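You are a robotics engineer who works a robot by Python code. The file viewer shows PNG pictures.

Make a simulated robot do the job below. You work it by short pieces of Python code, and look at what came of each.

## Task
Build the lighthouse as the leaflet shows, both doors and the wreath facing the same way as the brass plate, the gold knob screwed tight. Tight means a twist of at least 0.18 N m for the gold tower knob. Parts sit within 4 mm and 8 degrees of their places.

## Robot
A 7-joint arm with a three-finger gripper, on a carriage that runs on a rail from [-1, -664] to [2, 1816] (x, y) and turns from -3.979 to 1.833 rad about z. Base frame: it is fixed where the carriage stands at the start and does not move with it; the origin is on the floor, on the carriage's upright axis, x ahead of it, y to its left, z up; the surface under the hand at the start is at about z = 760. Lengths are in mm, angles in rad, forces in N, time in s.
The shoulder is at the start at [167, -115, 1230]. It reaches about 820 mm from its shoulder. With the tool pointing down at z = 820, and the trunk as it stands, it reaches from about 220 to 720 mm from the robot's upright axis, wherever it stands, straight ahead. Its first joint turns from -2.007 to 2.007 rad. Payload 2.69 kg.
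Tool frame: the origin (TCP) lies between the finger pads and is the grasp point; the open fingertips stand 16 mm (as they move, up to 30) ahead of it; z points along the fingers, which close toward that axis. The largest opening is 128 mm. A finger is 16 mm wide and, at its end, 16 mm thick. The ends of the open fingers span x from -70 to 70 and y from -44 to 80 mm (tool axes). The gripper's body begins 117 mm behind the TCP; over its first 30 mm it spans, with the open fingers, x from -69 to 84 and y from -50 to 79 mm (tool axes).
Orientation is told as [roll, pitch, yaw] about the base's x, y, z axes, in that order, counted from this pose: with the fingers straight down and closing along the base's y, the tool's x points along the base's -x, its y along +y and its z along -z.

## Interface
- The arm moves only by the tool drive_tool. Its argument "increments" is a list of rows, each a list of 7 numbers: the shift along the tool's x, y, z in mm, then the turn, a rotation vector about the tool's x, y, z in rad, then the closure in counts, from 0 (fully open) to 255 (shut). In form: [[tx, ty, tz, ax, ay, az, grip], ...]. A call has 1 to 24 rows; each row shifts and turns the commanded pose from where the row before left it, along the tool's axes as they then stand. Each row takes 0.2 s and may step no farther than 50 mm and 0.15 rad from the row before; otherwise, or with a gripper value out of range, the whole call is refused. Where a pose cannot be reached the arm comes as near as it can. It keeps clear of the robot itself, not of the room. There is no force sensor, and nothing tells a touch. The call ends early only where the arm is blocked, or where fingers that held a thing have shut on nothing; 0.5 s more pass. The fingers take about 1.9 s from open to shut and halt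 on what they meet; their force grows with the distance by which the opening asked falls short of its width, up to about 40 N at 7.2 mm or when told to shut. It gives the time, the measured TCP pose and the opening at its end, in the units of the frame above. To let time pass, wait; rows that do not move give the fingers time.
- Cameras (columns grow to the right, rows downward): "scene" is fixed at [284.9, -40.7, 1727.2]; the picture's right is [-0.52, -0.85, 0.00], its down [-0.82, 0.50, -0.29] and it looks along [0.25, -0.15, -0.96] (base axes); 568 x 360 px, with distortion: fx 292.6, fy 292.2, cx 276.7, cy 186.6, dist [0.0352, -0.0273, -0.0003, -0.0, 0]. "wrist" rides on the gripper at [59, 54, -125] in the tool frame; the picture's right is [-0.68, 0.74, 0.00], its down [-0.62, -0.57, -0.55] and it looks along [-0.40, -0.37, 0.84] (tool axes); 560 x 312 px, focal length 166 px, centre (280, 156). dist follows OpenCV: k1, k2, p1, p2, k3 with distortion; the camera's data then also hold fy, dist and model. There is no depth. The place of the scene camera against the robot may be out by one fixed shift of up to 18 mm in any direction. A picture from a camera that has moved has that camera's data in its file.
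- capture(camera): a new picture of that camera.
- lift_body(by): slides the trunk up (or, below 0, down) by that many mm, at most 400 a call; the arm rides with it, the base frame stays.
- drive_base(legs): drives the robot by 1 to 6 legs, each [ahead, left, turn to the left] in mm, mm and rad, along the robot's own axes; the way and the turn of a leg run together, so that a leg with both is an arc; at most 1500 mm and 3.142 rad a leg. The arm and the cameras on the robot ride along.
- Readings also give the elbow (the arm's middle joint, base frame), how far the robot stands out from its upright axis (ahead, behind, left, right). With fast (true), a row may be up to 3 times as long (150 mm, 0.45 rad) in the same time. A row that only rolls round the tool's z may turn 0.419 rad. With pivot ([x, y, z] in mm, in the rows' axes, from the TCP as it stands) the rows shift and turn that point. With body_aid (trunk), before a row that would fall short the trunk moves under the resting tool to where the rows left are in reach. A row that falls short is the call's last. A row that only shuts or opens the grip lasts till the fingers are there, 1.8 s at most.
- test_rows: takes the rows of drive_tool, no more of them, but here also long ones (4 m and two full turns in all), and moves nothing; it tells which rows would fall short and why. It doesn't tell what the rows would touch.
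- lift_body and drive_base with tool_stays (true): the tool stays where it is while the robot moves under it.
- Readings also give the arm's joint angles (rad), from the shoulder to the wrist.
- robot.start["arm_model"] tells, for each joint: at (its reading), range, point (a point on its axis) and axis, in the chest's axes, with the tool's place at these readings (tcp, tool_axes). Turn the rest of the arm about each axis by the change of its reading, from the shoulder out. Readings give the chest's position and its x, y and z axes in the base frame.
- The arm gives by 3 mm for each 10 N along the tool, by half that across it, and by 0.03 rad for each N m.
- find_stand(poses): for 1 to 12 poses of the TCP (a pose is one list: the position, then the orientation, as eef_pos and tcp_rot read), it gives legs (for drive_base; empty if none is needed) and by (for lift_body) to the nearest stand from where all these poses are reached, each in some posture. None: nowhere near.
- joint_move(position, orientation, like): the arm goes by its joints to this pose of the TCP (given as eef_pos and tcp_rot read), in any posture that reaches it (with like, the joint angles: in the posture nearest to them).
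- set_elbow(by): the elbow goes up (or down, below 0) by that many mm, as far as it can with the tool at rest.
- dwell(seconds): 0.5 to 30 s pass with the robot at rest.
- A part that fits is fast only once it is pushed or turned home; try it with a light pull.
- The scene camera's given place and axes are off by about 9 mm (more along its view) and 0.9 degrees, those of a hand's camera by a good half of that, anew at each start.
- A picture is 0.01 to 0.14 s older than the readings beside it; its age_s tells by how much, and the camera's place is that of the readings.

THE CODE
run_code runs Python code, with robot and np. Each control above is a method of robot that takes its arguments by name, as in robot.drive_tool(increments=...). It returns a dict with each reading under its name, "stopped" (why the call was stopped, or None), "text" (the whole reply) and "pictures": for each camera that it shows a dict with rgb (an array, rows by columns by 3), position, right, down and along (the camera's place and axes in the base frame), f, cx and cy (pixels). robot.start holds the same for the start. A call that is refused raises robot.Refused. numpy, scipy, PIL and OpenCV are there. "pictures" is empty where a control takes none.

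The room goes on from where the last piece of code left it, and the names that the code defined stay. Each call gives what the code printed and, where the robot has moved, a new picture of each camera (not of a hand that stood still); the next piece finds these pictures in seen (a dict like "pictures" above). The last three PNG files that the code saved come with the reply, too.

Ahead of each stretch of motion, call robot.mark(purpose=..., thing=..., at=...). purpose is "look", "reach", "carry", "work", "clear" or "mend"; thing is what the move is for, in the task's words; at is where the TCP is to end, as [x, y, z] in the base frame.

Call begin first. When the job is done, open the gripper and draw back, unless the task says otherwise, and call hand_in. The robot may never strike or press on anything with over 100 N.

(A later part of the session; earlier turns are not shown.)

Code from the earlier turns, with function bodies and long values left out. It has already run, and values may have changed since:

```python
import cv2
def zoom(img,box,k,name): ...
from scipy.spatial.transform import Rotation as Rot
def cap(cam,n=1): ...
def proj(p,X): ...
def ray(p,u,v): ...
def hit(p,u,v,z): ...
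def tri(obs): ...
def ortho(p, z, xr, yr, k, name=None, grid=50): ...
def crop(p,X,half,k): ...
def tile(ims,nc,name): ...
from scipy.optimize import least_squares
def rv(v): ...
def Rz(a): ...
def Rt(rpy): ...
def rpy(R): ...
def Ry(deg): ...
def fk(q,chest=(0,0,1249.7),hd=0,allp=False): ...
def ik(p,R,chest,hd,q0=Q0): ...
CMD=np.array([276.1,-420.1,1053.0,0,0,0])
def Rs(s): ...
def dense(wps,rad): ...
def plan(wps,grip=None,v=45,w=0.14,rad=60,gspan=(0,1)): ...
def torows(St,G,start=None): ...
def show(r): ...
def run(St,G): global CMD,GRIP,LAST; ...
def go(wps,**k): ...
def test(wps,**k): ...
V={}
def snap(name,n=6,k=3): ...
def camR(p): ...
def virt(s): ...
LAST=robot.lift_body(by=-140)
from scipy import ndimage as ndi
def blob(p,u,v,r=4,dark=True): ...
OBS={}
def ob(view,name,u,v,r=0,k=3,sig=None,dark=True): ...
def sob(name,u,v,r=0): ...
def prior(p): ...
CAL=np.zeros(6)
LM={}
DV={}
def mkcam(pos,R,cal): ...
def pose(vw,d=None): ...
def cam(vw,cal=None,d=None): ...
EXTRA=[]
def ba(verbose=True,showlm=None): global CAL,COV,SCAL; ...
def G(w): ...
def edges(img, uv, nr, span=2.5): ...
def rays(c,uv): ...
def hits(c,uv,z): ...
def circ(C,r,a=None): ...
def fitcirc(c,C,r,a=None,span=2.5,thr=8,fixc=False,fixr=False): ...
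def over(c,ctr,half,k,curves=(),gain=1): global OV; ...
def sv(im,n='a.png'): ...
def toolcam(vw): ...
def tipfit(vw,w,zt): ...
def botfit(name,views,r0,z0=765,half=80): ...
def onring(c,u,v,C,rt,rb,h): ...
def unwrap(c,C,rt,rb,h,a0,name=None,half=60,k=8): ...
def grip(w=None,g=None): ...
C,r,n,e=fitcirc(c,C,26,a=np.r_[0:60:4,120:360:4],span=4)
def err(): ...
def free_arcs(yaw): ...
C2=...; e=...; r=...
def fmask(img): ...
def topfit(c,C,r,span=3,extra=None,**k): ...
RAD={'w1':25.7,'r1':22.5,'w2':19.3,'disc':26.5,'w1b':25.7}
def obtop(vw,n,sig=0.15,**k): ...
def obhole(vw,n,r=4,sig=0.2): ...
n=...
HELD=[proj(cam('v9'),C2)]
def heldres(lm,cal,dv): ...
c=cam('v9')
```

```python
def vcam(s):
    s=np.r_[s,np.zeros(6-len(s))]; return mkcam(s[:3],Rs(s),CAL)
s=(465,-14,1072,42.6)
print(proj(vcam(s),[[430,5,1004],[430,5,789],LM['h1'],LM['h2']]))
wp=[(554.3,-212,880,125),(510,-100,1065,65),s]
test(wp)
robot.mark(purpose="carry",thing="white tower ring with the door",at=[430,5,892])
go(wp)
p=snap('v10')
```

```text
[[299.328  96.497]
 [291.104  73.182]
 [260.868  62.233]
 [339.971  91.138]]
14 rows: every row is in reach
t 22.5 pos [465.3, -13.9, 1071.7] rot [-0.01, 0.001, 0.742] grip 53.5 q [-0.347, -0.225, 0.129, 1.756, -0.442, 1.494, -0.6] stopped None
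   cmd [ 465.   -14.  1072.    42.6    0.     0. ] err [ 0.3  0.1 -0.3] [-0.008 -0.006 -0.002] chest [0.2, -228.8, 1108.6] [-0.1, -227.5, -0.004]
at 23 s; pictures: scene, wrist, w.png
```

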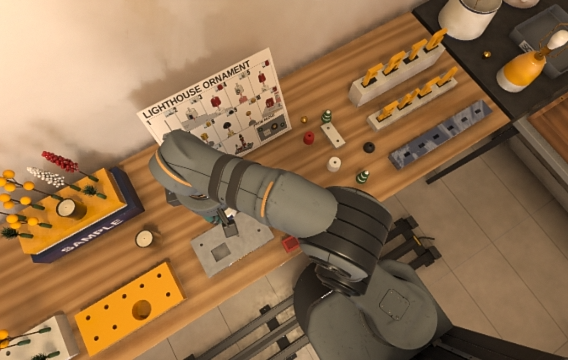

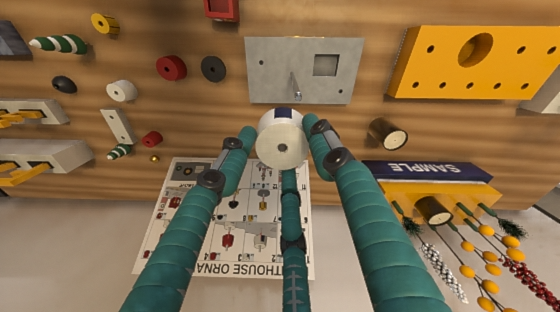

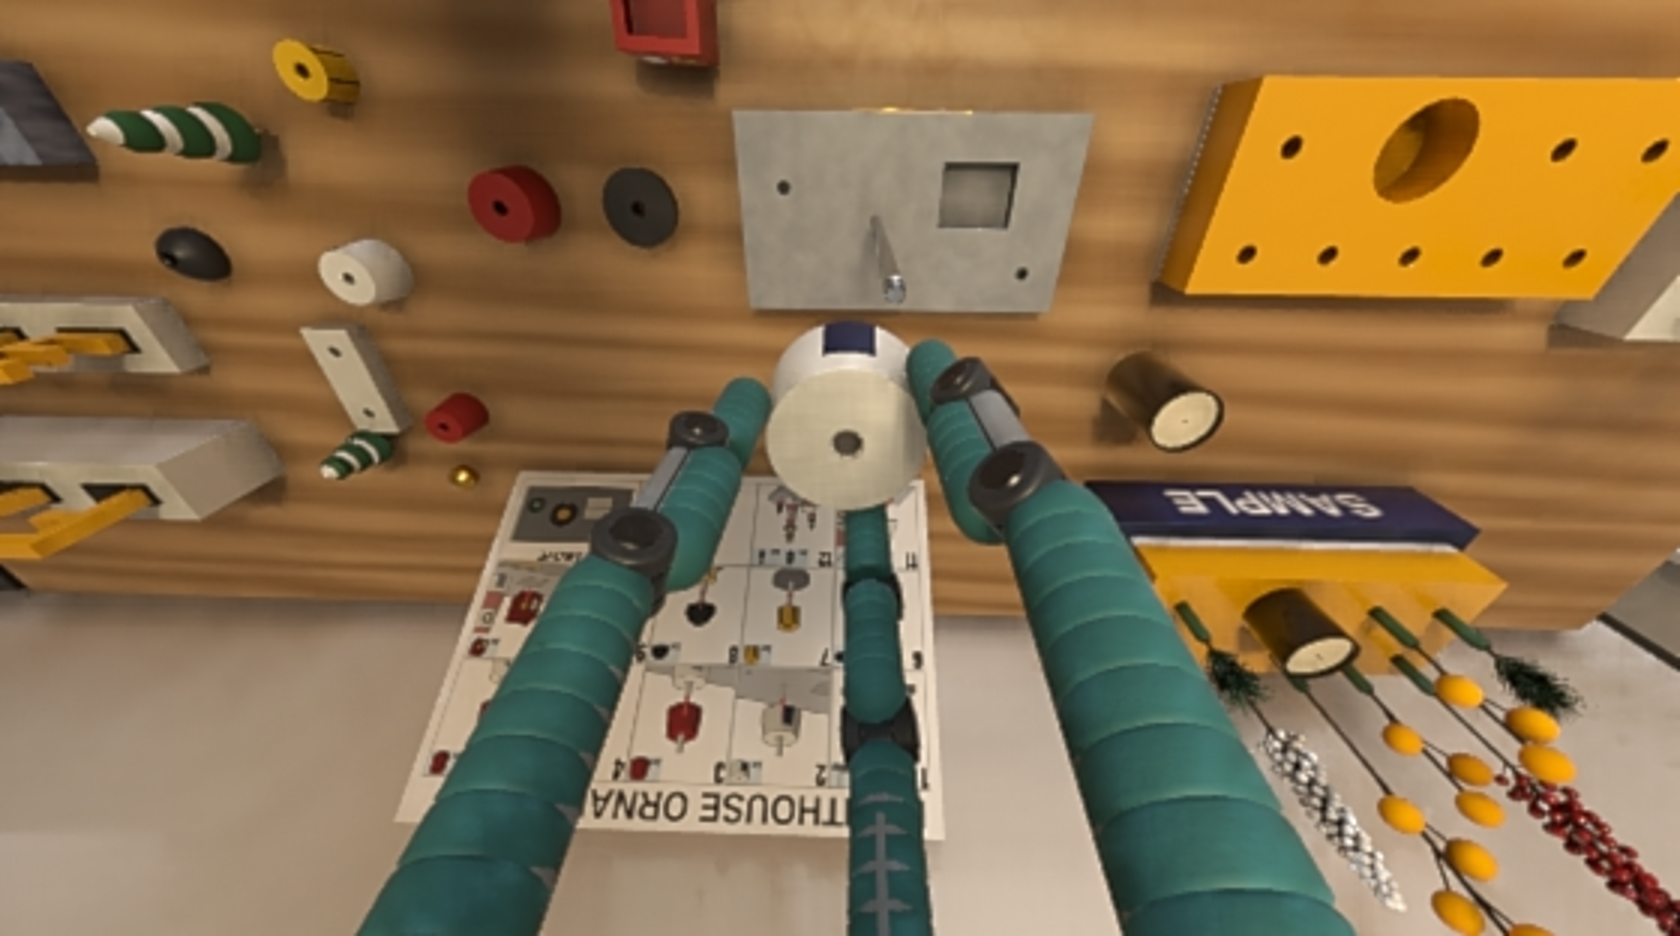

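```python
def linefit(c,A,B,span=2.5,t0=0.1,t1=0.9,n=30):
    A=np.array(A,float);B=np.array(B,float)
    X=A+np.linspace(t0,t1,n)[:,None]*(B-A); uv=proj(c,X); d=uv[-1]-uv[0]; d/=np.linalg.norm(d); nr=np.tile([d[1],-d[0]],(n,1))
    m=fmask(c['rgb']); ij=np.clip(uv.round().astype(int),0,[559,311])
    e,g=edges(c['rgb'],uv,nr,span); ok=(g>5)&~m[ij[:,1],ij[:,0]]
    return e[ok]
def rectfit(c,C,hx,hy,ang=0,span=2.5,fix=False,sides=(0,1,2,3),n=30):
    x=np.array([C[0],C[1],hx,hy,ang],float); z=C[2]
    for it in range(3):
        K=rect([x[0],x[1],z],*x[2:]); E=[hits(c,linefit(c,K[i],K[(i+1)%4],span if it==0 else min(span,1.8),n=n),z) if i in sides else np.zeros((0,3)) for i in range(4)]
        def f(y):
            R=Rz(np.radians(y[4]))[:2,:2]; L=[(e[:,:2]-y[:2])@R for e in E]
            return np.r_[L[0][:,1]-y[3],L[1][:,0]+y[2],L[2][:,1]+y[3],L[3][:,0]-y[2],(y[2:4]-[hx,hy])*(100 if fix else 1e-3)]
        s=least_squares(f,x,loss='soft_l1',f_scale=0.3); x=s.x
    return x,[len(e) for e in E],np.median(np.abs(s.fun)).round(2)
def rect(C,hx,hy,ang=0): return np.array(C,float)+np.array([[hx,hy,0],[-hx,hy,0],[-hx,-hy,0],[hx,-hy,0]])@Rz(np.radians(ang)).T
def outline(K,n=12): return np.concatenate([K[i]+np.linspace(0,1,n)[:,None]*(K[(i+1)%len(K)]-K[i]) for i in range(len(K))])
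for n in('r1','w2','disc'): obtop('v10',n,sig=0.25)
for n in('h1','h2','bl1','bl2','r2','lant'): obhole('v10',n,sig=0.2 if n[0]=='h' else 0.35)
c=cam('v10'); x,_,_=o=rectfit(c,(430,25,789),65,120,span=3); print(o)
for n,K in zip(('cFL','cNL','cNR','cFR'),rect([x[0],x[1],789],*x[2:])): OBS[('v10',n)]=(*proj(c,K),0.3)
print(rectfit(c,(415,76,789),20.5,25.5,span=2))
ob('v9','cNR',1280,651); ob('v9','cFR',987,652); ob('v7','cFR',972,604)
OBS[('v0','h1')]=(*OBS[('v0','h1')][:2],1.0)
ba()
c=cam('v10')
tile([over(c,(295,86),20,20,[circ((430,4,1004),3,np.arange(0,360,30)),circ((430,4,789),3,np.arange(0,360,45))]),over(c,(295,86),20,20)],2,'a.png')
t9,t10=toolcam('v9'),toolcam('v10')
print([topfit(t,(0,0,12.3),25.6) for t in(t9,t10)])
```

```text
v10 r1 [-0.745  0.648] 22.32 90 0.21
   v10 w2 [-1.094  1.183] 19.66 90 0.18
   v10 disc [-1.378  3.071] 27.82 90 0.29
   v10 h1 [ 0.273 -1.383] 4.47
   v10 h2 [-0.121 -1.979] 4.28
   v10 bl1 [-1.511  2.256] 4.61
   v10 bl2 [-1.792  2.091] 4.68
   v10 r2 [-1.947  2.537] 4.19
   v10 lant [0.265 5.061] 4.24
(array([429.981,  25.705,  65.059, 119.751,  -0.281]), [30, 30, 30, 30], np.float64(0.23))
(array([414.22 ,  75.633,  20.592,  25.854,   0.121]), [30, 30, 30, 30], np.float64(0.01))
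bl1 [ 538.94 -464.51  783.81] [0.55 0.59 1.21]
bl2 [ 598.7  -464.52  784.25] [0.67 0.63 1.22]
cFL [495.25 144.4  789.49] [0.72 0.81 0.73]
cFR [494.55 -94.71 789.31] [0.39 0.49 0.71]
cNL [365.79 141.71 797.28] [0.74 2.66 6.98]
cNR [365.02 -94.12 788.73] [0.56 0.6  0.91]
disc [ 425.52 -174.02  779.22] [0.29 0.3  0.64]
h1 [409.93 -62.42 789.45] [0.42 0.44 0.7 ]
h2 [466.47 117.35 789.52] [0.49 0.61 0.72]
lant [ 345.69 -375.13  788.97] [0.46 0.51 1.04]
pB [ 680.64 -340.06  779.35] [2.5  0.64 4.25]
pC [ 680.71 -229.17  781.12] [2.28 1.41 3.66]
r1 [ 423.63 -265.41  798.96] [0.29 0.21 0.56]
r2 [ 603.11 -384.3   800.14] [0.64 0.43 1.16]
rod0 [429.76   3.72 789.46] [1.   1.27 0.73]
w1 [ 565.72 -242.79  800.03] [0.29 0.3  0.9 ]
w1b [ 554.62 -211.99  800.33] [0.28 1.65 3.18]
w2 [ 473.63 -403.91  799.95] [0.34 0.37 0.94]
CAL [-0.588 -0.483  0.504] [ 13.162 -11.735 -16.249] sd [0.294 0.281 0.474] [1.117 1.112 1.136] SCAL [-13.467  -2.567  15.482  -0.013   0.003  -0.001] cost 52.207460839724135 129
v10 rms 0.2 [('disc', array([-0.9,  0.2]))]
[(array([ 0.038,  0.517, 12.3  ]), np.float64(25.47), 82, np.float64(0.09)), (array([ 0.03 ,  0.405, 12.3  ]), np.float64(25.41), 68, np.float64(0.14))]
at 23 s; pictures: a.png
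```

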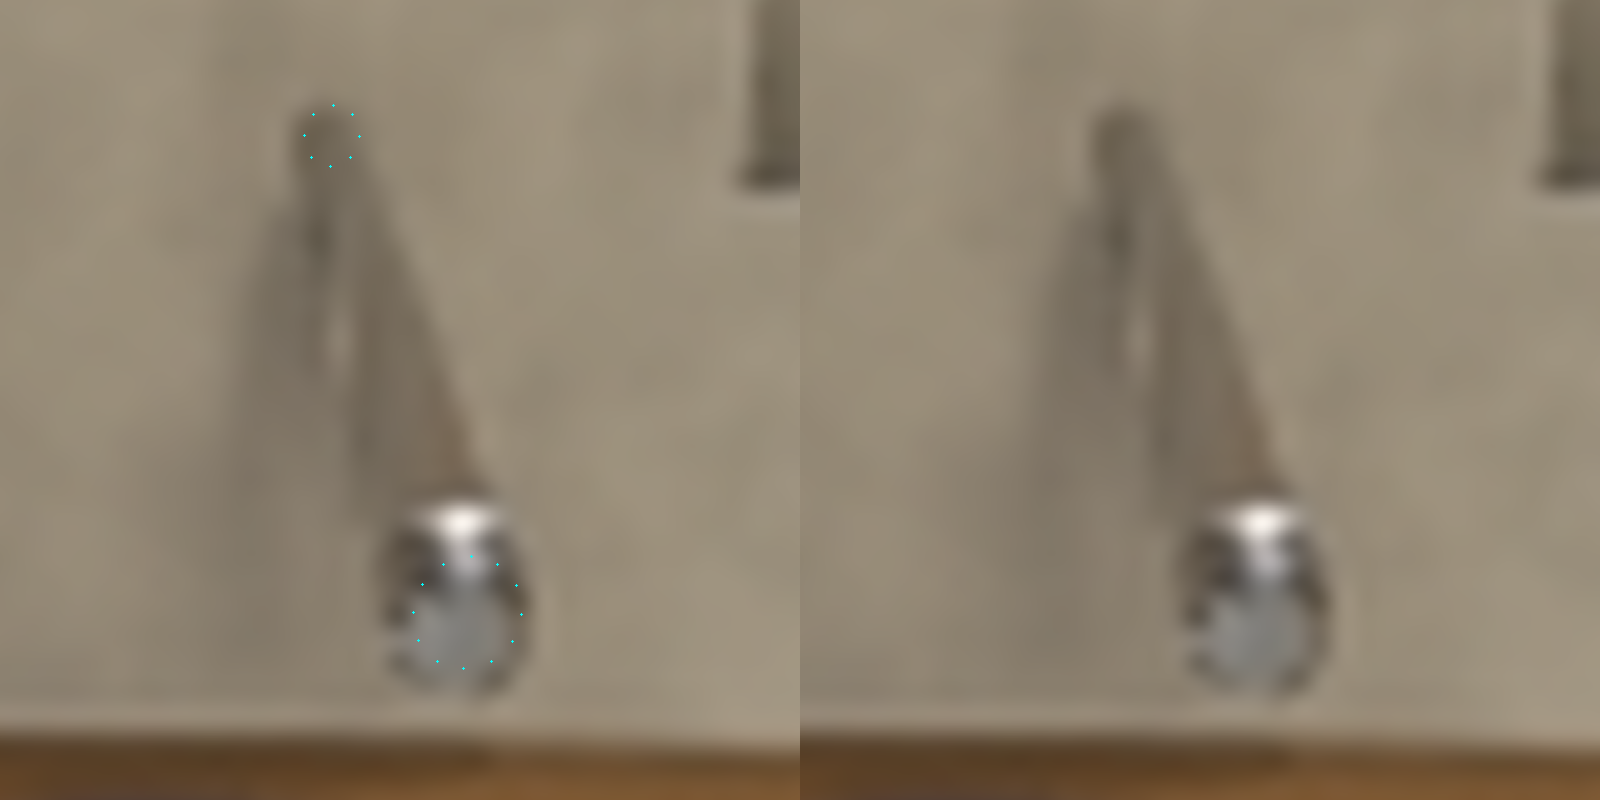

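```python
def obc(vw,n,x,y,sig=0.3): OBS[(vw,n)]=(OV[0]+x/OV[2],OV[1]+y/OV[2],sig)
obc('v10','rod',459,627,0.25); obc('v10','rod0',326,138,0.3)
c=cam('v7'); 
EXTRA.append(lambda lm,cal,dv:np.r_[(lm['rod']-lm['rod0'])[:2]/0.1,(lm['cNL'][2]-lm['h1'][2])/.2,(lm['cNR'][2]-lm['h1'][2])/.2])
del OBS[('v10','disc')]
ba(showlm=['rod','rod0','h1','h2','cFL','cFR','cNL','cNR'])
c=cam('v10'); print(fitcirc(c,LM['rod'],4,a=np.arange(-70,110,6),span=1.5))
c=cam('v9'); C,_,_,_=topfit(c,LM['r1'],22.4)
a=np.arange(0,360,20)
tile([over(c,C,14,20,[circ(C,5.2,a),circ(C-[0,0,1.5],3.7,a)],gain=1.6),over(toolcam('v10'),(0,0,12.3),14,20,[circ((0,.4,12.3),5.2,a),circ((0,.4,13.8),3.7,a)]),over(cam('v6'),(150/3,570/3),14,20,gain=1.5),
      over(cam('v7'),LM['rod0']+[0,0,30],14,20,[LM['rod0']+np.arange(0,200,5)[:,None]*[0,0,1]+[s,s*.37,0] for s in(-2.8,2.8)]),over(cam('S'),LM['rod'],14,20,[circ(LM['rod'],4,a),circ(LM['rod0'],3,a)]),over(cam('v10'),LM['rod'],14,20,[circ(LM['rod'],4,a)])],3,'a.png')
```

```text
cFL [495.38 144.53 789.4 ] [0.72 0.79 0.71]
cFR [494.59 -94.64 789.23] [0.39 0.48 0.7 ]
cNL [365.56 144.75 789.37] [0.7  0.8  0.72]
cNR [365.16 -94.04 789.32] [0.56 0.59 0.71]
h1 [409.94 -62.27 789.37] [0.41 0.43 0.69]
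h2 [466.49 117.55 789.46] [0.48 0.6  0.71]
rod [ 429.85    3.43 1007.75] [0.62 0.42 2.58]
rod0 [429.85   3.43 789.38] [0.61 0.43 0.71]
CAL [-0.612 -0.472  0.541] [ 13.105 -11.752 -15.967] sd [0.295 0.272 0.48 ] [1.088 1.091 1.136] SCAL [-11.574  -1.799  16.379  -0.014   0.004  -0.001] cost 48.692285553993194 134
(array([ 430.57 ,    4.176, 1007.745]), np.float64(3.23), 25, np.float64(0.03))
at 23 s; pictures: a.png
```

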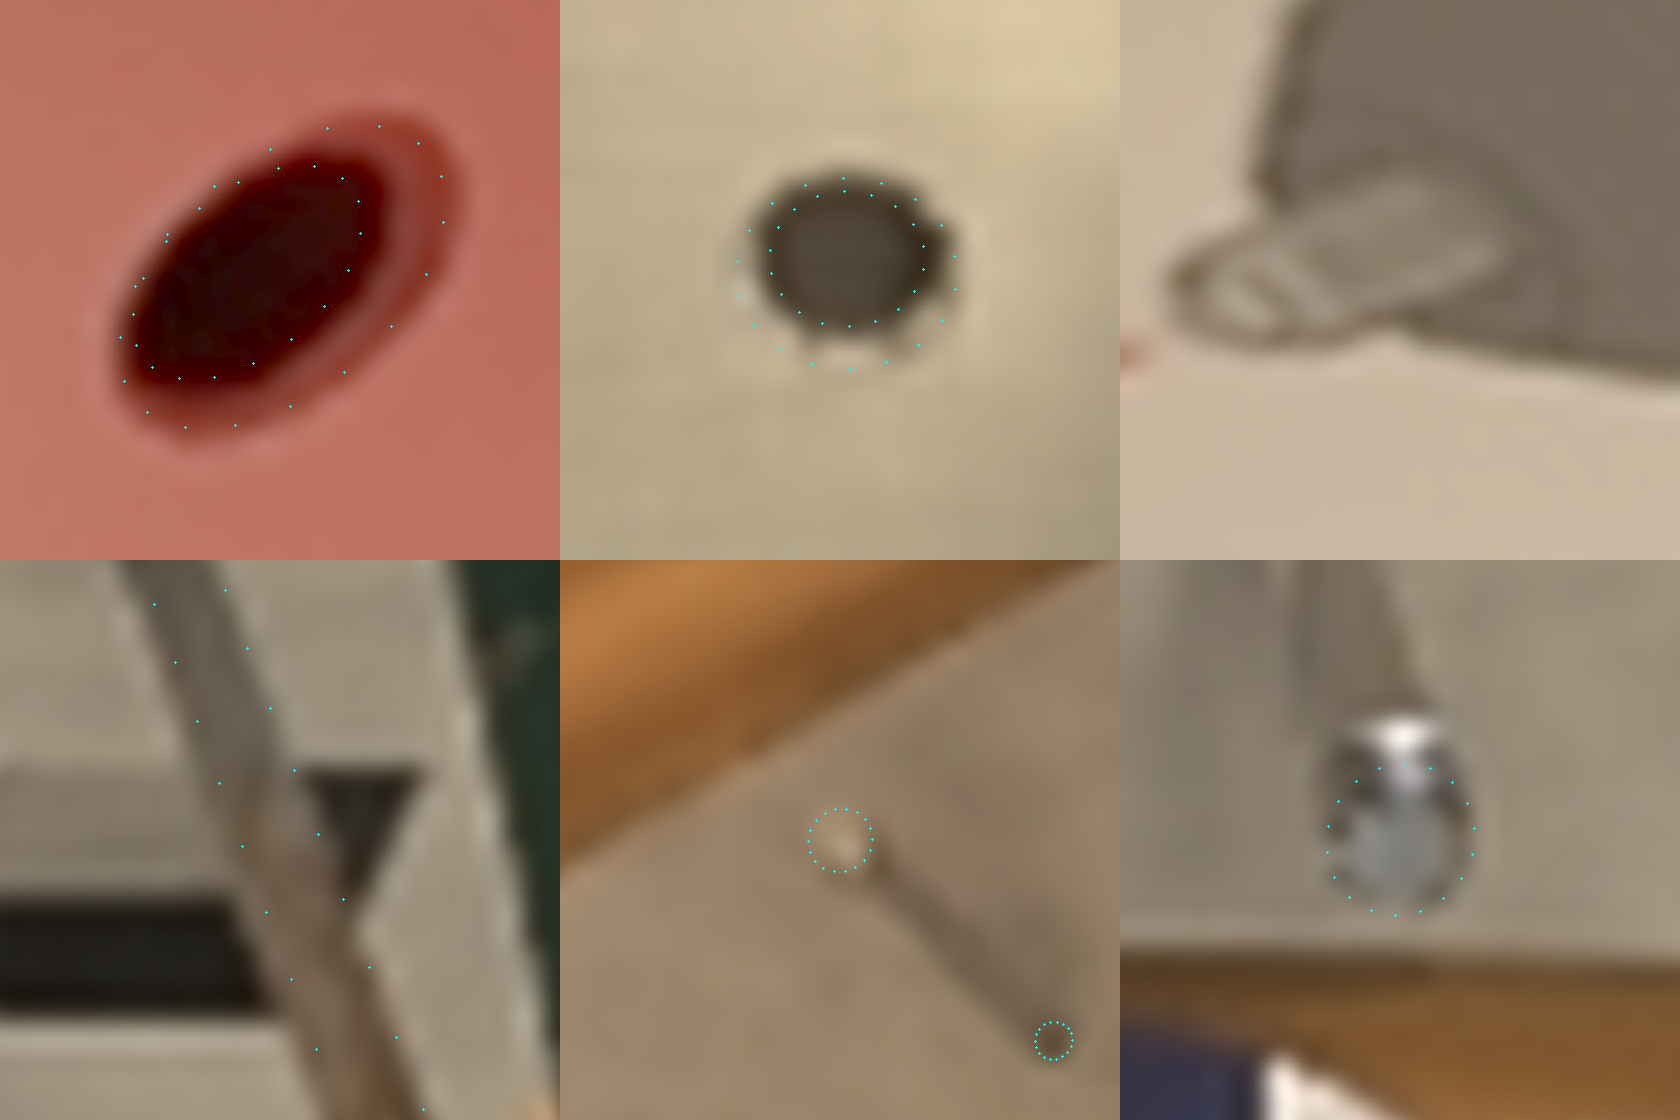

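```python
RODL=[]
def rodline(vw,zs,add=True):
    c=cam(vw); d=(LM['rod0']-c['position'])[:2]; d/=np.linalg.norm(d); n=np.array([d[1],-d[0],0]); s=np.arange(-12,12.01,0.2); out=[]
    for z in zs:
        X=np.array([*LM['rod0'][:2],z])+s[:,None]*n; pr=0
        for dz in np.arange(-4,4.1,1):
            uv=proj(c,X+[0,0,dz]); pr=pr+ndi.map_coordinates(c['rgb'].astype(float).sum(2),[uv[:,1],uv[:,0]],order=3)
        g=np.gradient(ndi.gaussian_filter1d(pr,3)); a=s[np.argmax(np.abs(g)*((s>-7)&(s<0)))]; b=s[np.argmax(np.abs(g)*((s>1)&(s<8)))]
        out.append((z,round((a+b)/2,1),round(b-a,1)))
        if add and 6<b-a<9.5: RODL.append((vw,proj(c,np.array([*LM['rod0'][:2],z])+n*(a+b)/2)))
    print(vw,n,[(int(z),float(m),float(w)) for z,m,w in out])
for vw in('v4','v5','v6','v7'): rodline(vw,[798,808,816])
def rodres(lm,cal,dv):
    out=[]
    for vw,uv in RODL:
        c=cam(vw,cal,dv.get(vw)); d=rays(c,uv[None])[0]; q=lm['rod0']-c['position']; out.append((d[0]*q[1]-d[1]*q[0])/np.hypot(d[0],d[1])/0.6)
    return out
EXTRA.append(rodres)
OBS[('v4','rod0')]=(*OBS[('v4','rod0')][:2],1.5)
ba(showlm=['rod','rod0','h1','h2']); print(np.round(rodres(LM,CAL,DV),1))
print('tip seen from here',hit(cam('v10'),*OBS[('v10','rod')][:2],LM['rod'][2]),pose('v10')[0],Rot.from_matrix(pose('v10')[1]@Ry(42.6).T).as_rotvec())
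ROD=LM['rod'].copy()
robot.mark(purpose="carry",thing="white tower ring with the door",at=[ROD[0],ROD[1],897])
go([(ROD[0]-0.2,ROD[1],1066,42.6,0.4,0.15)],v=18)
p=snap('v11'); print(pose('v11')[0],Rot.from_matrix(pose('v11')[1]@Ry(42.6).T).as_rotvec())
```

```text
v4 [0.92  0.391 0.   ] [(798, 0.4, 7.6), (808, 0.3, 7.4), (816, 0.6, 6.8)]
v5 [0.921 0.391 0.   ] [(798, 0.6, 7.6), (808, 0.9, 7.0), (816, 0.4, 8.8)]
v6 [0.92  0.392 0.   ] [(798, 0.6, 7.6), (808, 0.7, 8.2), (816, -0.8, 10.8)]
v7 [0.926 0.377 0.   ] [(798, 0.8, 7.6), (808, 0.8, 7.6), (816, 0.4, 8.4)]
h1 [409.96 -62.25 789.35] [0.41 0.43 0.69]
h2 [466.47 117.56 789.45] [0.48 0.6  0.71]
rod [ 430.39    3.58 1005.58] [0.42 0.39 1.81]
rod0 [430.39   3.59 789.35] [0.41 0.39 0.72]
CAL [-0.617 -0.477  0.555] [ 13.085 -11.715 -15.98 ] sd [0.296 0.272 0.48 ] [1.086 1.092 1.132] SCAL [-11.353  -1.728  16.424  -0.014   0.005  -0.001] cost 48.96761655497452 145
[-0.2 -0.4  0.1  0.   0.5 -0.3  0.   0.2  0.3  0.3 -0.3]
tip seen from here [ 430.406    3.599 1005.581] [ 464.869  -13.159 1070.712] [-0.009 -0.004 -0.002]
t 23.7 pos [430.2, 6.1, 1063.9] rot [0.001, 0.004, 0.742] grip 53.5 q [-0.401, -0.251, 0.068, 1.862, -0.412, 1.44, -0.503] stopped None
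   cmd [ 430.195    3.584 1066.      42.6      0.4      0.15 ] err [ 0.005  2.516 -2.1  ] [-0.009  0.001 -0.001] chest [0.4, -228.8, 1108.6] [-0.1, -227.5, -0.004]
[ 430.183    5.207 1064.1  ] [-0.003  0.003 -0.002]
at 24 s; pictures: scene, wrist, w.png
```

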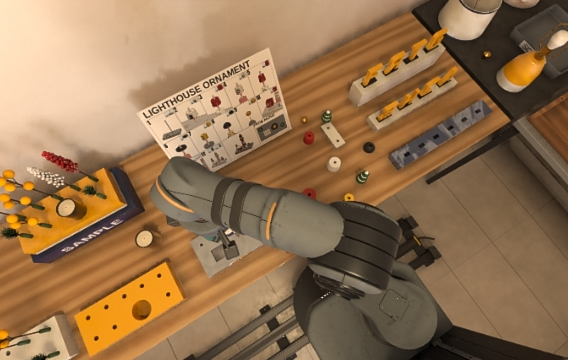

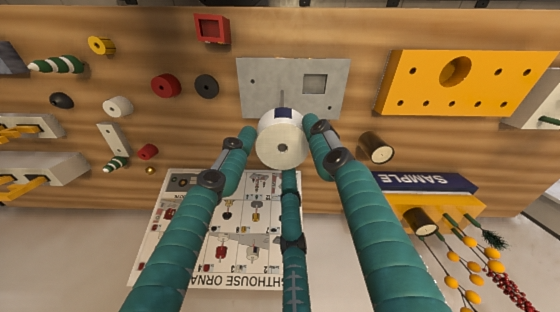

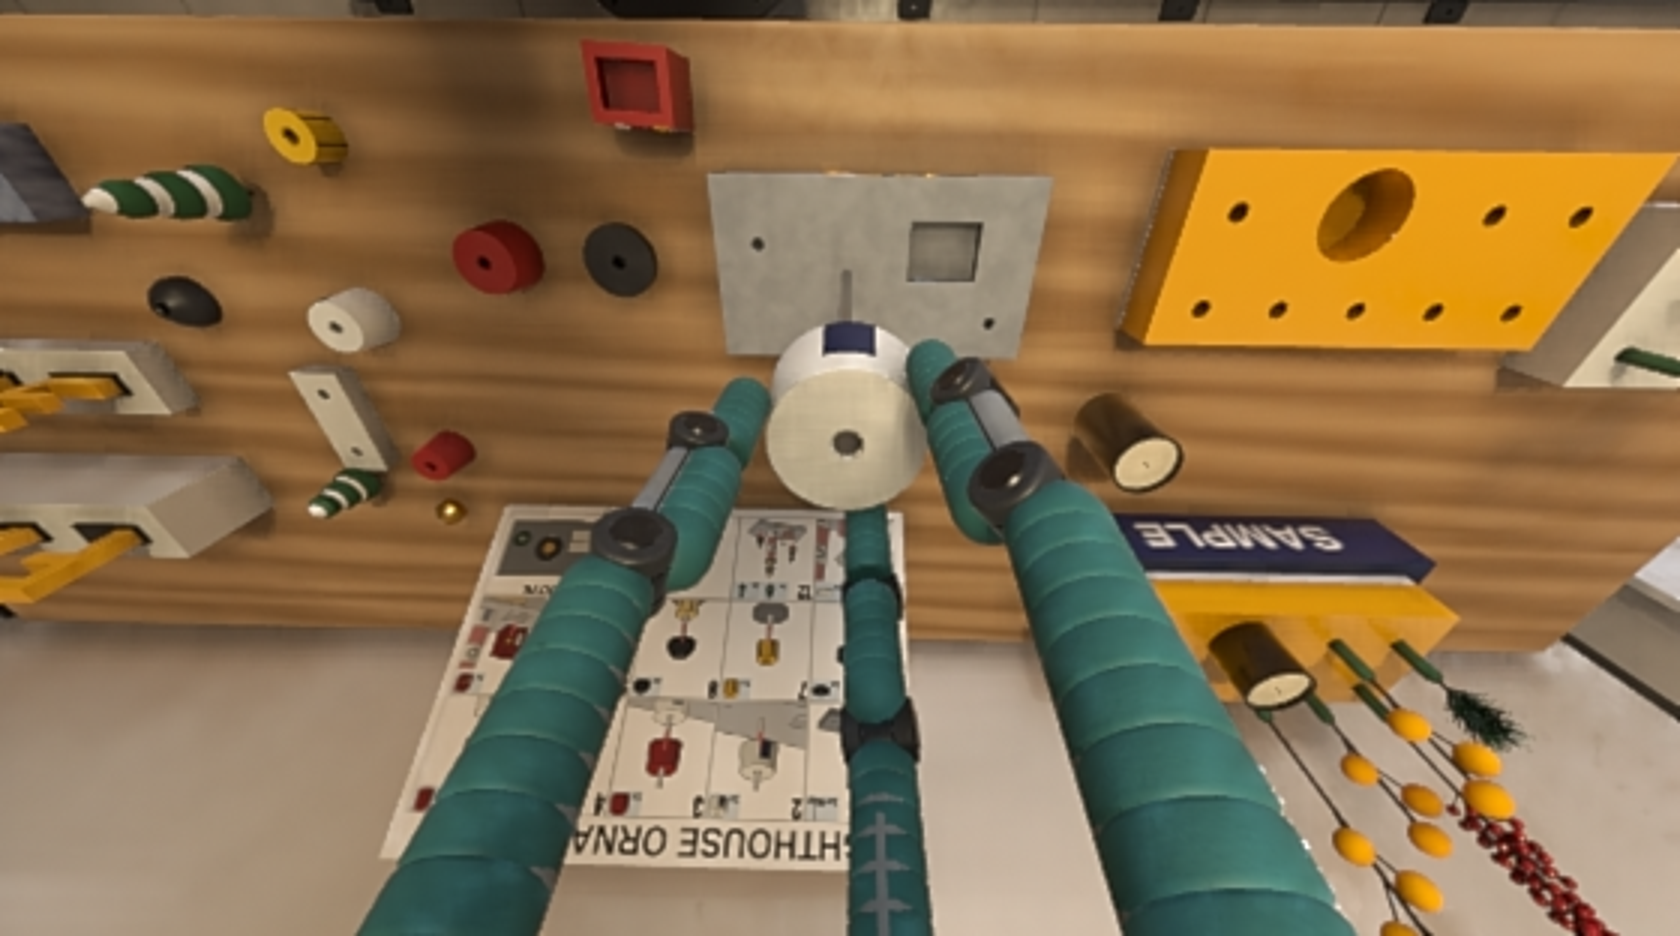

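```python
def locate(vw):
    it=[(LM[n],o) for (v,n),o in OBS.items() if v==vw and n in LM]; X=np.array([a for a,_ in it]); O=np.array([o for _,o in it])
    s=least_squares(lambda d:np.r_[d[:3]/.35,d[3:]/.0008,((proj(cam(vw,None,d),X)-O[:,:2])/O[:,2:]).ravel()],np.zeros(6),loss='soft_l1',f_scale=2,x_scale='jac'); DV[vw]=s.x
def where(vw,L=0):
    p,R=pose(vw); y=V[vw]['cmd'][3]; print(vw,'tcp',p,'point',p+R@[0,0,L],'rot err',Rot.from_matrix(R@Ry(y).T).as_rotvec()); return p+R@[0,0,L]
for n in('r1','w2'): obtop('v11',n,sig=0.25)
for n in('h1','h2','bl1','bl2','r2','lant'): obhole('v11',n,sig=0.2 if n[0]=='h' else 0.35)
rodline('v11',[810,840,870])
ba(showlm=['rod','rod0','h1','h2']); where('v11',48.5)
```

```text
v11 r1 [-0.708 -0.585] 22.43 90 0.21
   v11 w2 [-0.905 -0.761] 19.84 90 0.24
   v11 h1 [-0.437 -0.456] 4.42
   v11 h2 [-0.179 -0.87 ] 4.18
   v11 bl1 [-0.986 -0.784] 4.68
   v11 bl2 [-1.051 -0.794] 4.97
   v11 r2 [-0.514  0.271] 4.78
   v11 lant [-1.255 -0.477] 4.77
v11 [-0.025 -1.     0.   ] [(810, 0.4, 8.0), (840, 0.1, 7.0), (870, 0.2, 7.2)]
h1 [409.89 -62.39 789.51] [0.35 0.35 0.66]
h2 [466.28 117.22 789.64] [0.41 0.47 0.69]
rod [ 430.23    3.51 1005.74] [0.38 0.32 1.79]
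rod0 [430.23   3.52 789.51] [0.36 0.32 0.69]
CAL [-0.559 -0.546  0.593] [ 12.872 -11.11  -16.523] sd [0.287 0.258 0.475] [1.056 0.941 0.965] SCAL [-11.346  -1.421  15.93   -0.014   0.005  -0.002] cost 51.24815820266346 164
v11 tcp [ 430.352    5.343 1064.07 ] point [ 430.211    5.237 1015.571] rot err [-0.002  0.003 -0.001]
at 24 s; pictures: none, as the robot has not moved
```

```python
import io,contextlib
def quiet(f,*a,**k):
    with contextlib.redirect_stdout(io.StringIO()): return f(*a,**k)
def fix(vw,L,holes=('h1','h2'),k=0):
    snap(vw,k=k)
    for n in holes: quiet(obhole,vw,n,sig=0.2 if n[0]=='h' else 0.35)
    if holes: locate(vw)
    return where(vw,L)
go([(430.2,2.0,1059)],v=6)
b=fix('v12',48.5,('h1','h2','bl1','bl2'))
ROD=LM['rod'].copy(); e=(ROD-b)[:2]; print(e)
if np.linalg.norm(e)<1.2:
    go([(*(CMD[:2]+e*0.7),CMD[2]-3),(*(CMD[:2]+e*0.7),CMD[2]-11)],v=4)
    b=fix('v13',48.5,('h1','h2','bl1','bl2'),k=3); print(topfit(toolcam('v13'),(0,0,12.3),25.6))
```

```text
t 24.7 pos [430.2, 4.3, 1058.1] rot [0.005, -0.007, 0.741] grip 53.5 q [-0.396, -0.251, 0.065, 1.894, -0.391, 1.395, -0.496] stopped None
   cmd [ 430.2     2.   1059.     42.6     0.4     0.15] err [ 0.   2.3 -0.9] [ 0.001 -0.004 -0.003] chest [0.3, -228.8, 1108.6] [-0.1, -227.5, -0.004]
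v12 tcp [ 430.867    3.684 1058.179] point [ 430.872    3.991 1009.68 ] rot err [ 0.006 -0.    -0.001]
[-0.639 -0.481]
t 26.0 pos [430.7, 3.0, 1047.1] rot [0.003, -0.005, 0.741] grip 53.5 q [-0.396, -0.251, 0.072, 1.934, -0.37, 1.335, -0.475] stopped None
   cmd [ 429.752    1.663 1048.      42.6      0.4      0.15 ] err [ 0.948  1.337 -0.9  ] [-0.001 -0.004 -0.003] chest [0.3, -228.8, 1108.6] [-0.1, -227.5, -0.004]
v13 tcp [ 430.09     3.096 1046.622] point [430.115   3.365 998.123] rot err [ 0.006 -0.001 -0.001]
(array([ 0.012,  0.419, 12.3  ]), np.float64(25.38), 69, np.float64(0.1))
at 26 s; pictures: scene, wrist, w.png
```

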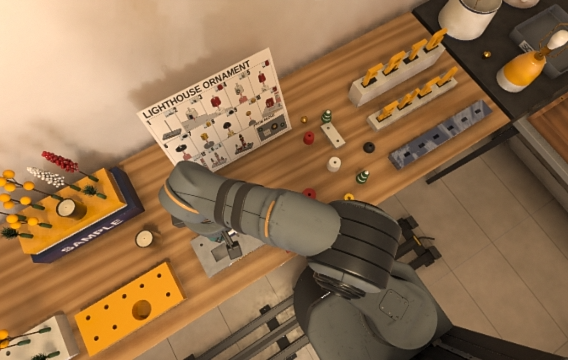

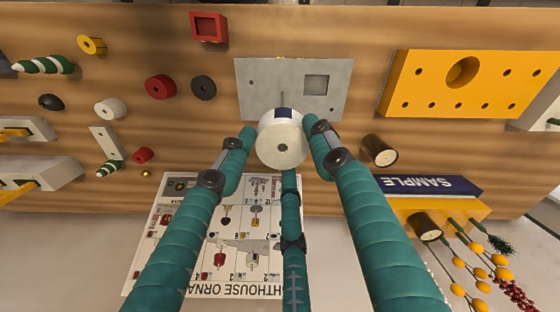

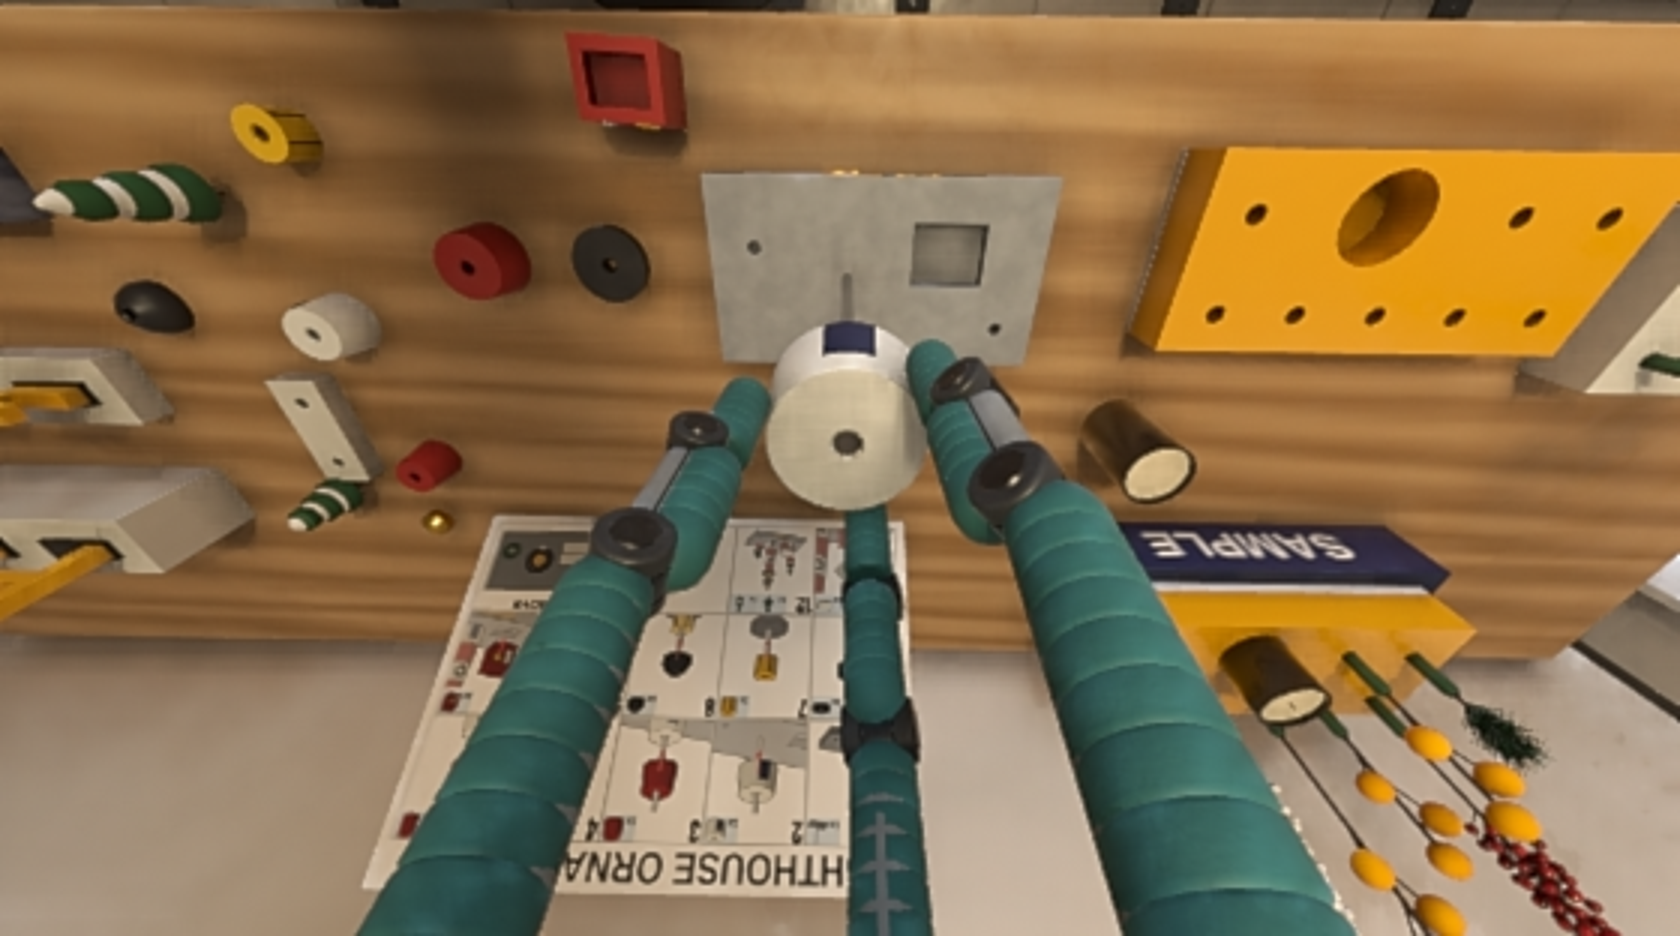

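```python
go([(429.9,2.2,950,42.6,0.15,0.1)],v=16)
b=fix('v14',30,('h1',),k=3); print(topfit(toolcam('v14'),(0,0,12.3),25.6))
c=cam('v14'); a=np.arange(0,360,20)
tile([over(c,ROD-[0,0,5],25,14,[circ(ROD,4,a),circ(ROD-[0,0,15],4,a)]),over(c,ROD-[0,0,5],25,14)],2,'a.png')
```

```text
t 28.0 pos [430.7, 4.7, 949.4] rot [0.001, 0.004, 0.744] grip 53.5 q [-0.405, -0.241, 0.241, 2.173, -0.22, 0.85, -0.325] stopped None
   cmd [429.9    2.2  950.    42.6    0.15   0.1 ] err [ 0.8  2.5 -0.6] [-0.005  0.002  0.   ] chest [0.4, -228.9, 1108.6] [-0.1, -227.5, -0.004]
v14 tcp [430.647   3.835 949.054] point [430.544   3.821 919.054] rot err [-0.     0.003  0.   ]
(array([ 0.109,  0.319, 12.3  ]), np.float64(25.31), 67, np.float64(0.1))
at 28 s; pictures: scene, wrist, w.png, a.png
```

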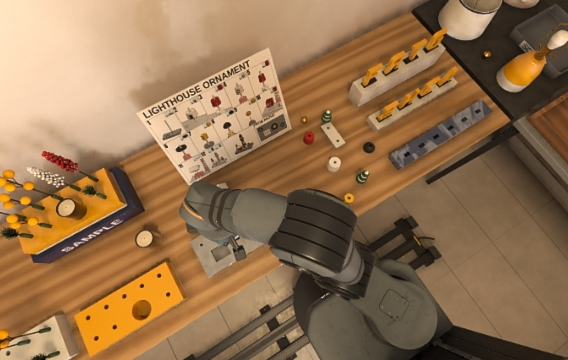

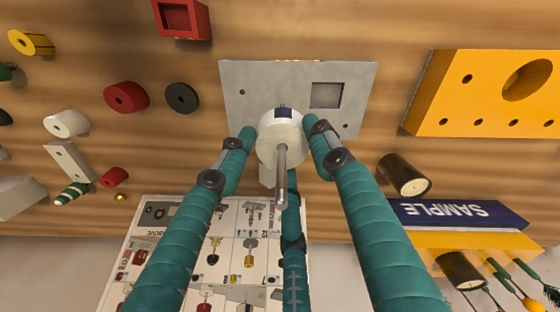

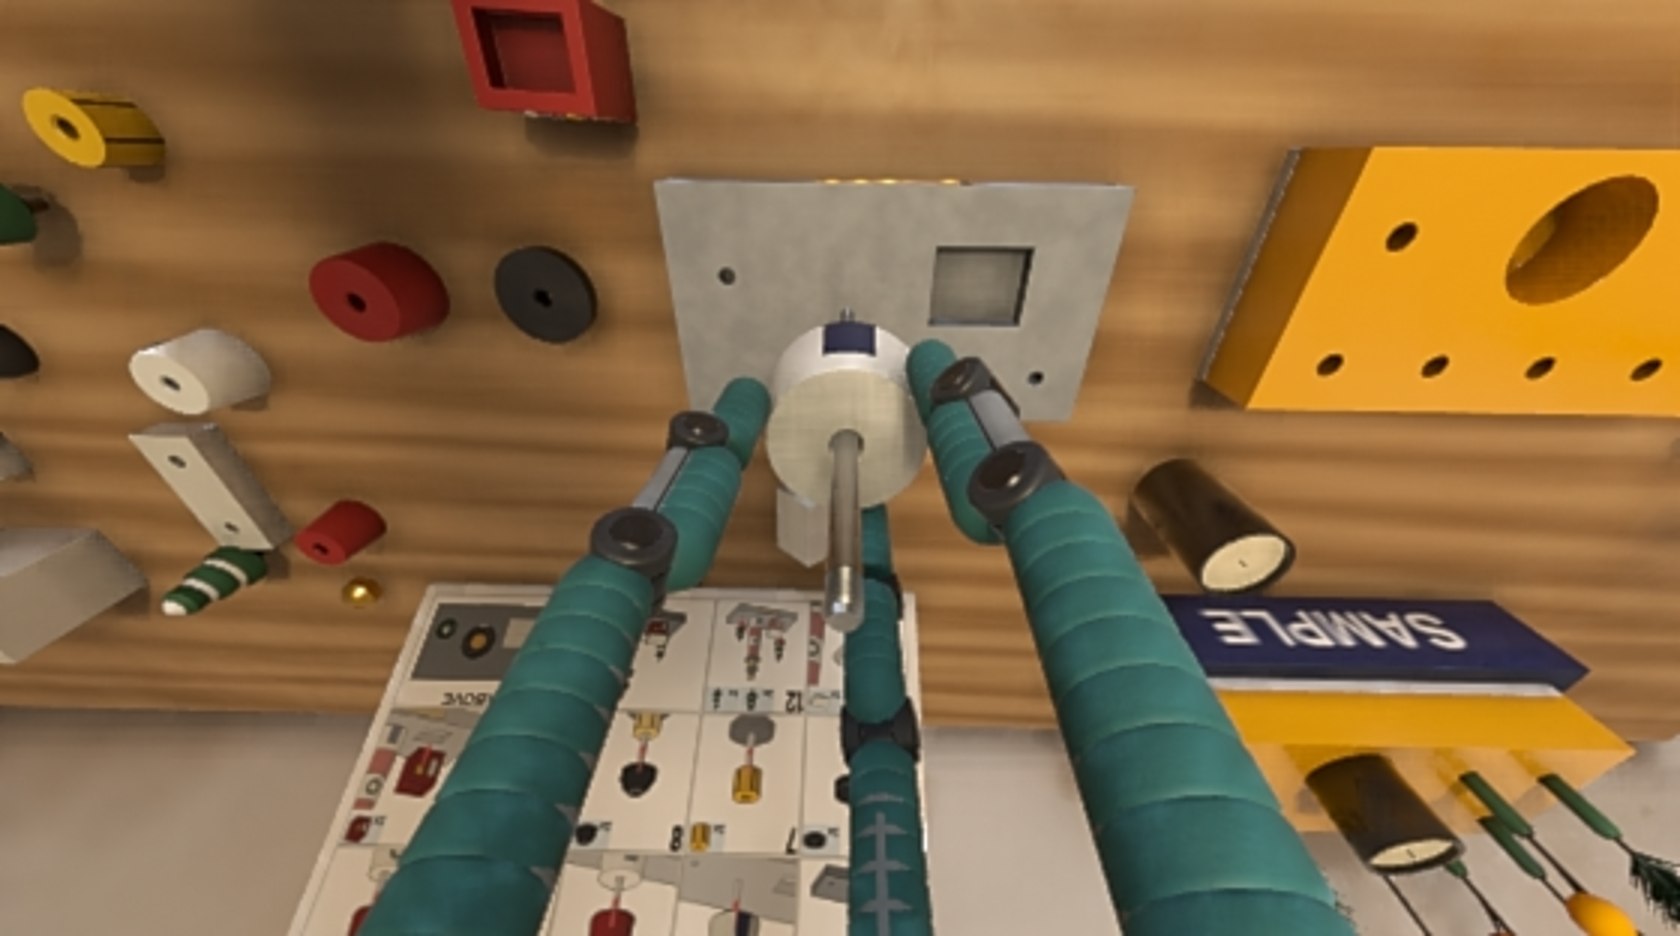

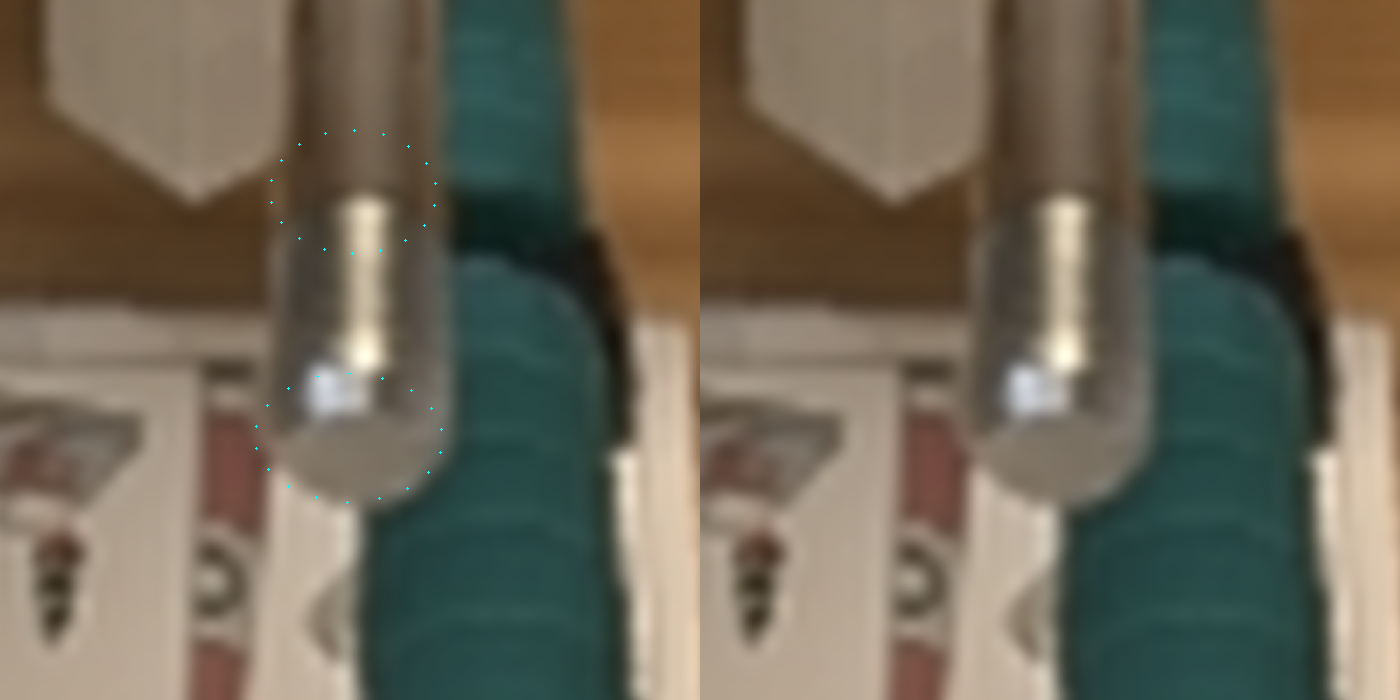

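```python
obc('v14','rod',358,457,0.4); quiet(ba); ROD=LM['rod'].copy(); print(ROD)
def dooraz(c,C,rt,rb,h,a0,z0,z1):
    a=np.arange(a0-40,a0+40,0.25); pr=0
    for z in np.arange(z0,z1,1.):
        uv=proj(c,circ(C-[0,0,z],rt+(rb-rt)*z/h,a)); pr=pr+ndi.map_coordinates(c['rgb'].astype(float).sum(2),[uv[:,1],uv[:,0]],order=3)
    g=np.gradient(ndi.gaussian_filter1d(pr,4)); l,r=a[g.argmin()],a[g.argmax()]; return (l+r)/2,r-l
c=cam('v14'); C,r,_,_=topfit(c,pose('v14')[0]-[0,0,12.3],25.5); az,wd=dooraz(c,C,25.5,28.8,36,180,14,30); print(az,wd)
assert abs(az-180)<4
go([(430.0,2.6,894,42.6+180-az,0.15,0.0)],v=14)
b=fix('v15',30,('h1',))
if abs(err()[2])<2.5:
    robot.mark(purpose="clear",thing="white tower ring with the door",at=[430,3,1060])
    grip(62)
    b=fix('v16',30,('h1',),k=3)
    c=cam('v16'); C,r,n,e=topfit(c,[*ROD[:2],825.5],25.5); print(C,r,n,e,dooraz(c,C,25.5,28.8,36,180,14,30))
```

```text
[ 430.065    3.658 1006.663]
179.25 36.0
t 29.7 pos [430.6, 3.2, 892.7] rot [0.003, -0.001, 0.749] grip 53.5 q [-0.405, -0.241, 0.389, 2.257, -0.14, 0.572, -0.26] stopped None
   cmd [430.     2.6  894.    43.35   0.15   0.  ] err [ 0.6  0.6 -1.3] [ 0.     0.001 -0.008] chest [0.3, -228.9, 1108.6] [-0.1, -227.5, -0.004]
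v15 tcp [430.443   3.518 892.72 ] point [430.411   3.607 862.72 ] rot err [ 0.003  0.001 -0.005]
t 30.2 pos [430.6, 3.3, 892.7] rot [0.003, -0.001, 0.749] grip 61.4 q [-0.405, -0.241, 0.389, 2.257, -0.138, 0.572, -0.26] stopped None
   cmd [430.     2.6  894.    43.35   0.15   0.  ] err [ 0.6  0.7 -1.3] [ 0.     0.001 -0.008] chest [0.3, -228.9, 1108.6] [-0.1, -227.5, -0.004]
v16 tcp [430.454   3.547 892.757] point [430.419   3.643 862.757] rot err [ 0.003  0.001 -0.006]
[430.494   3.634 825.5  ] 25.46 84 0.14 (np.float64(173.75), np.float64(36.5))
at 30 s; pictures: scene, wrist, w.png
```

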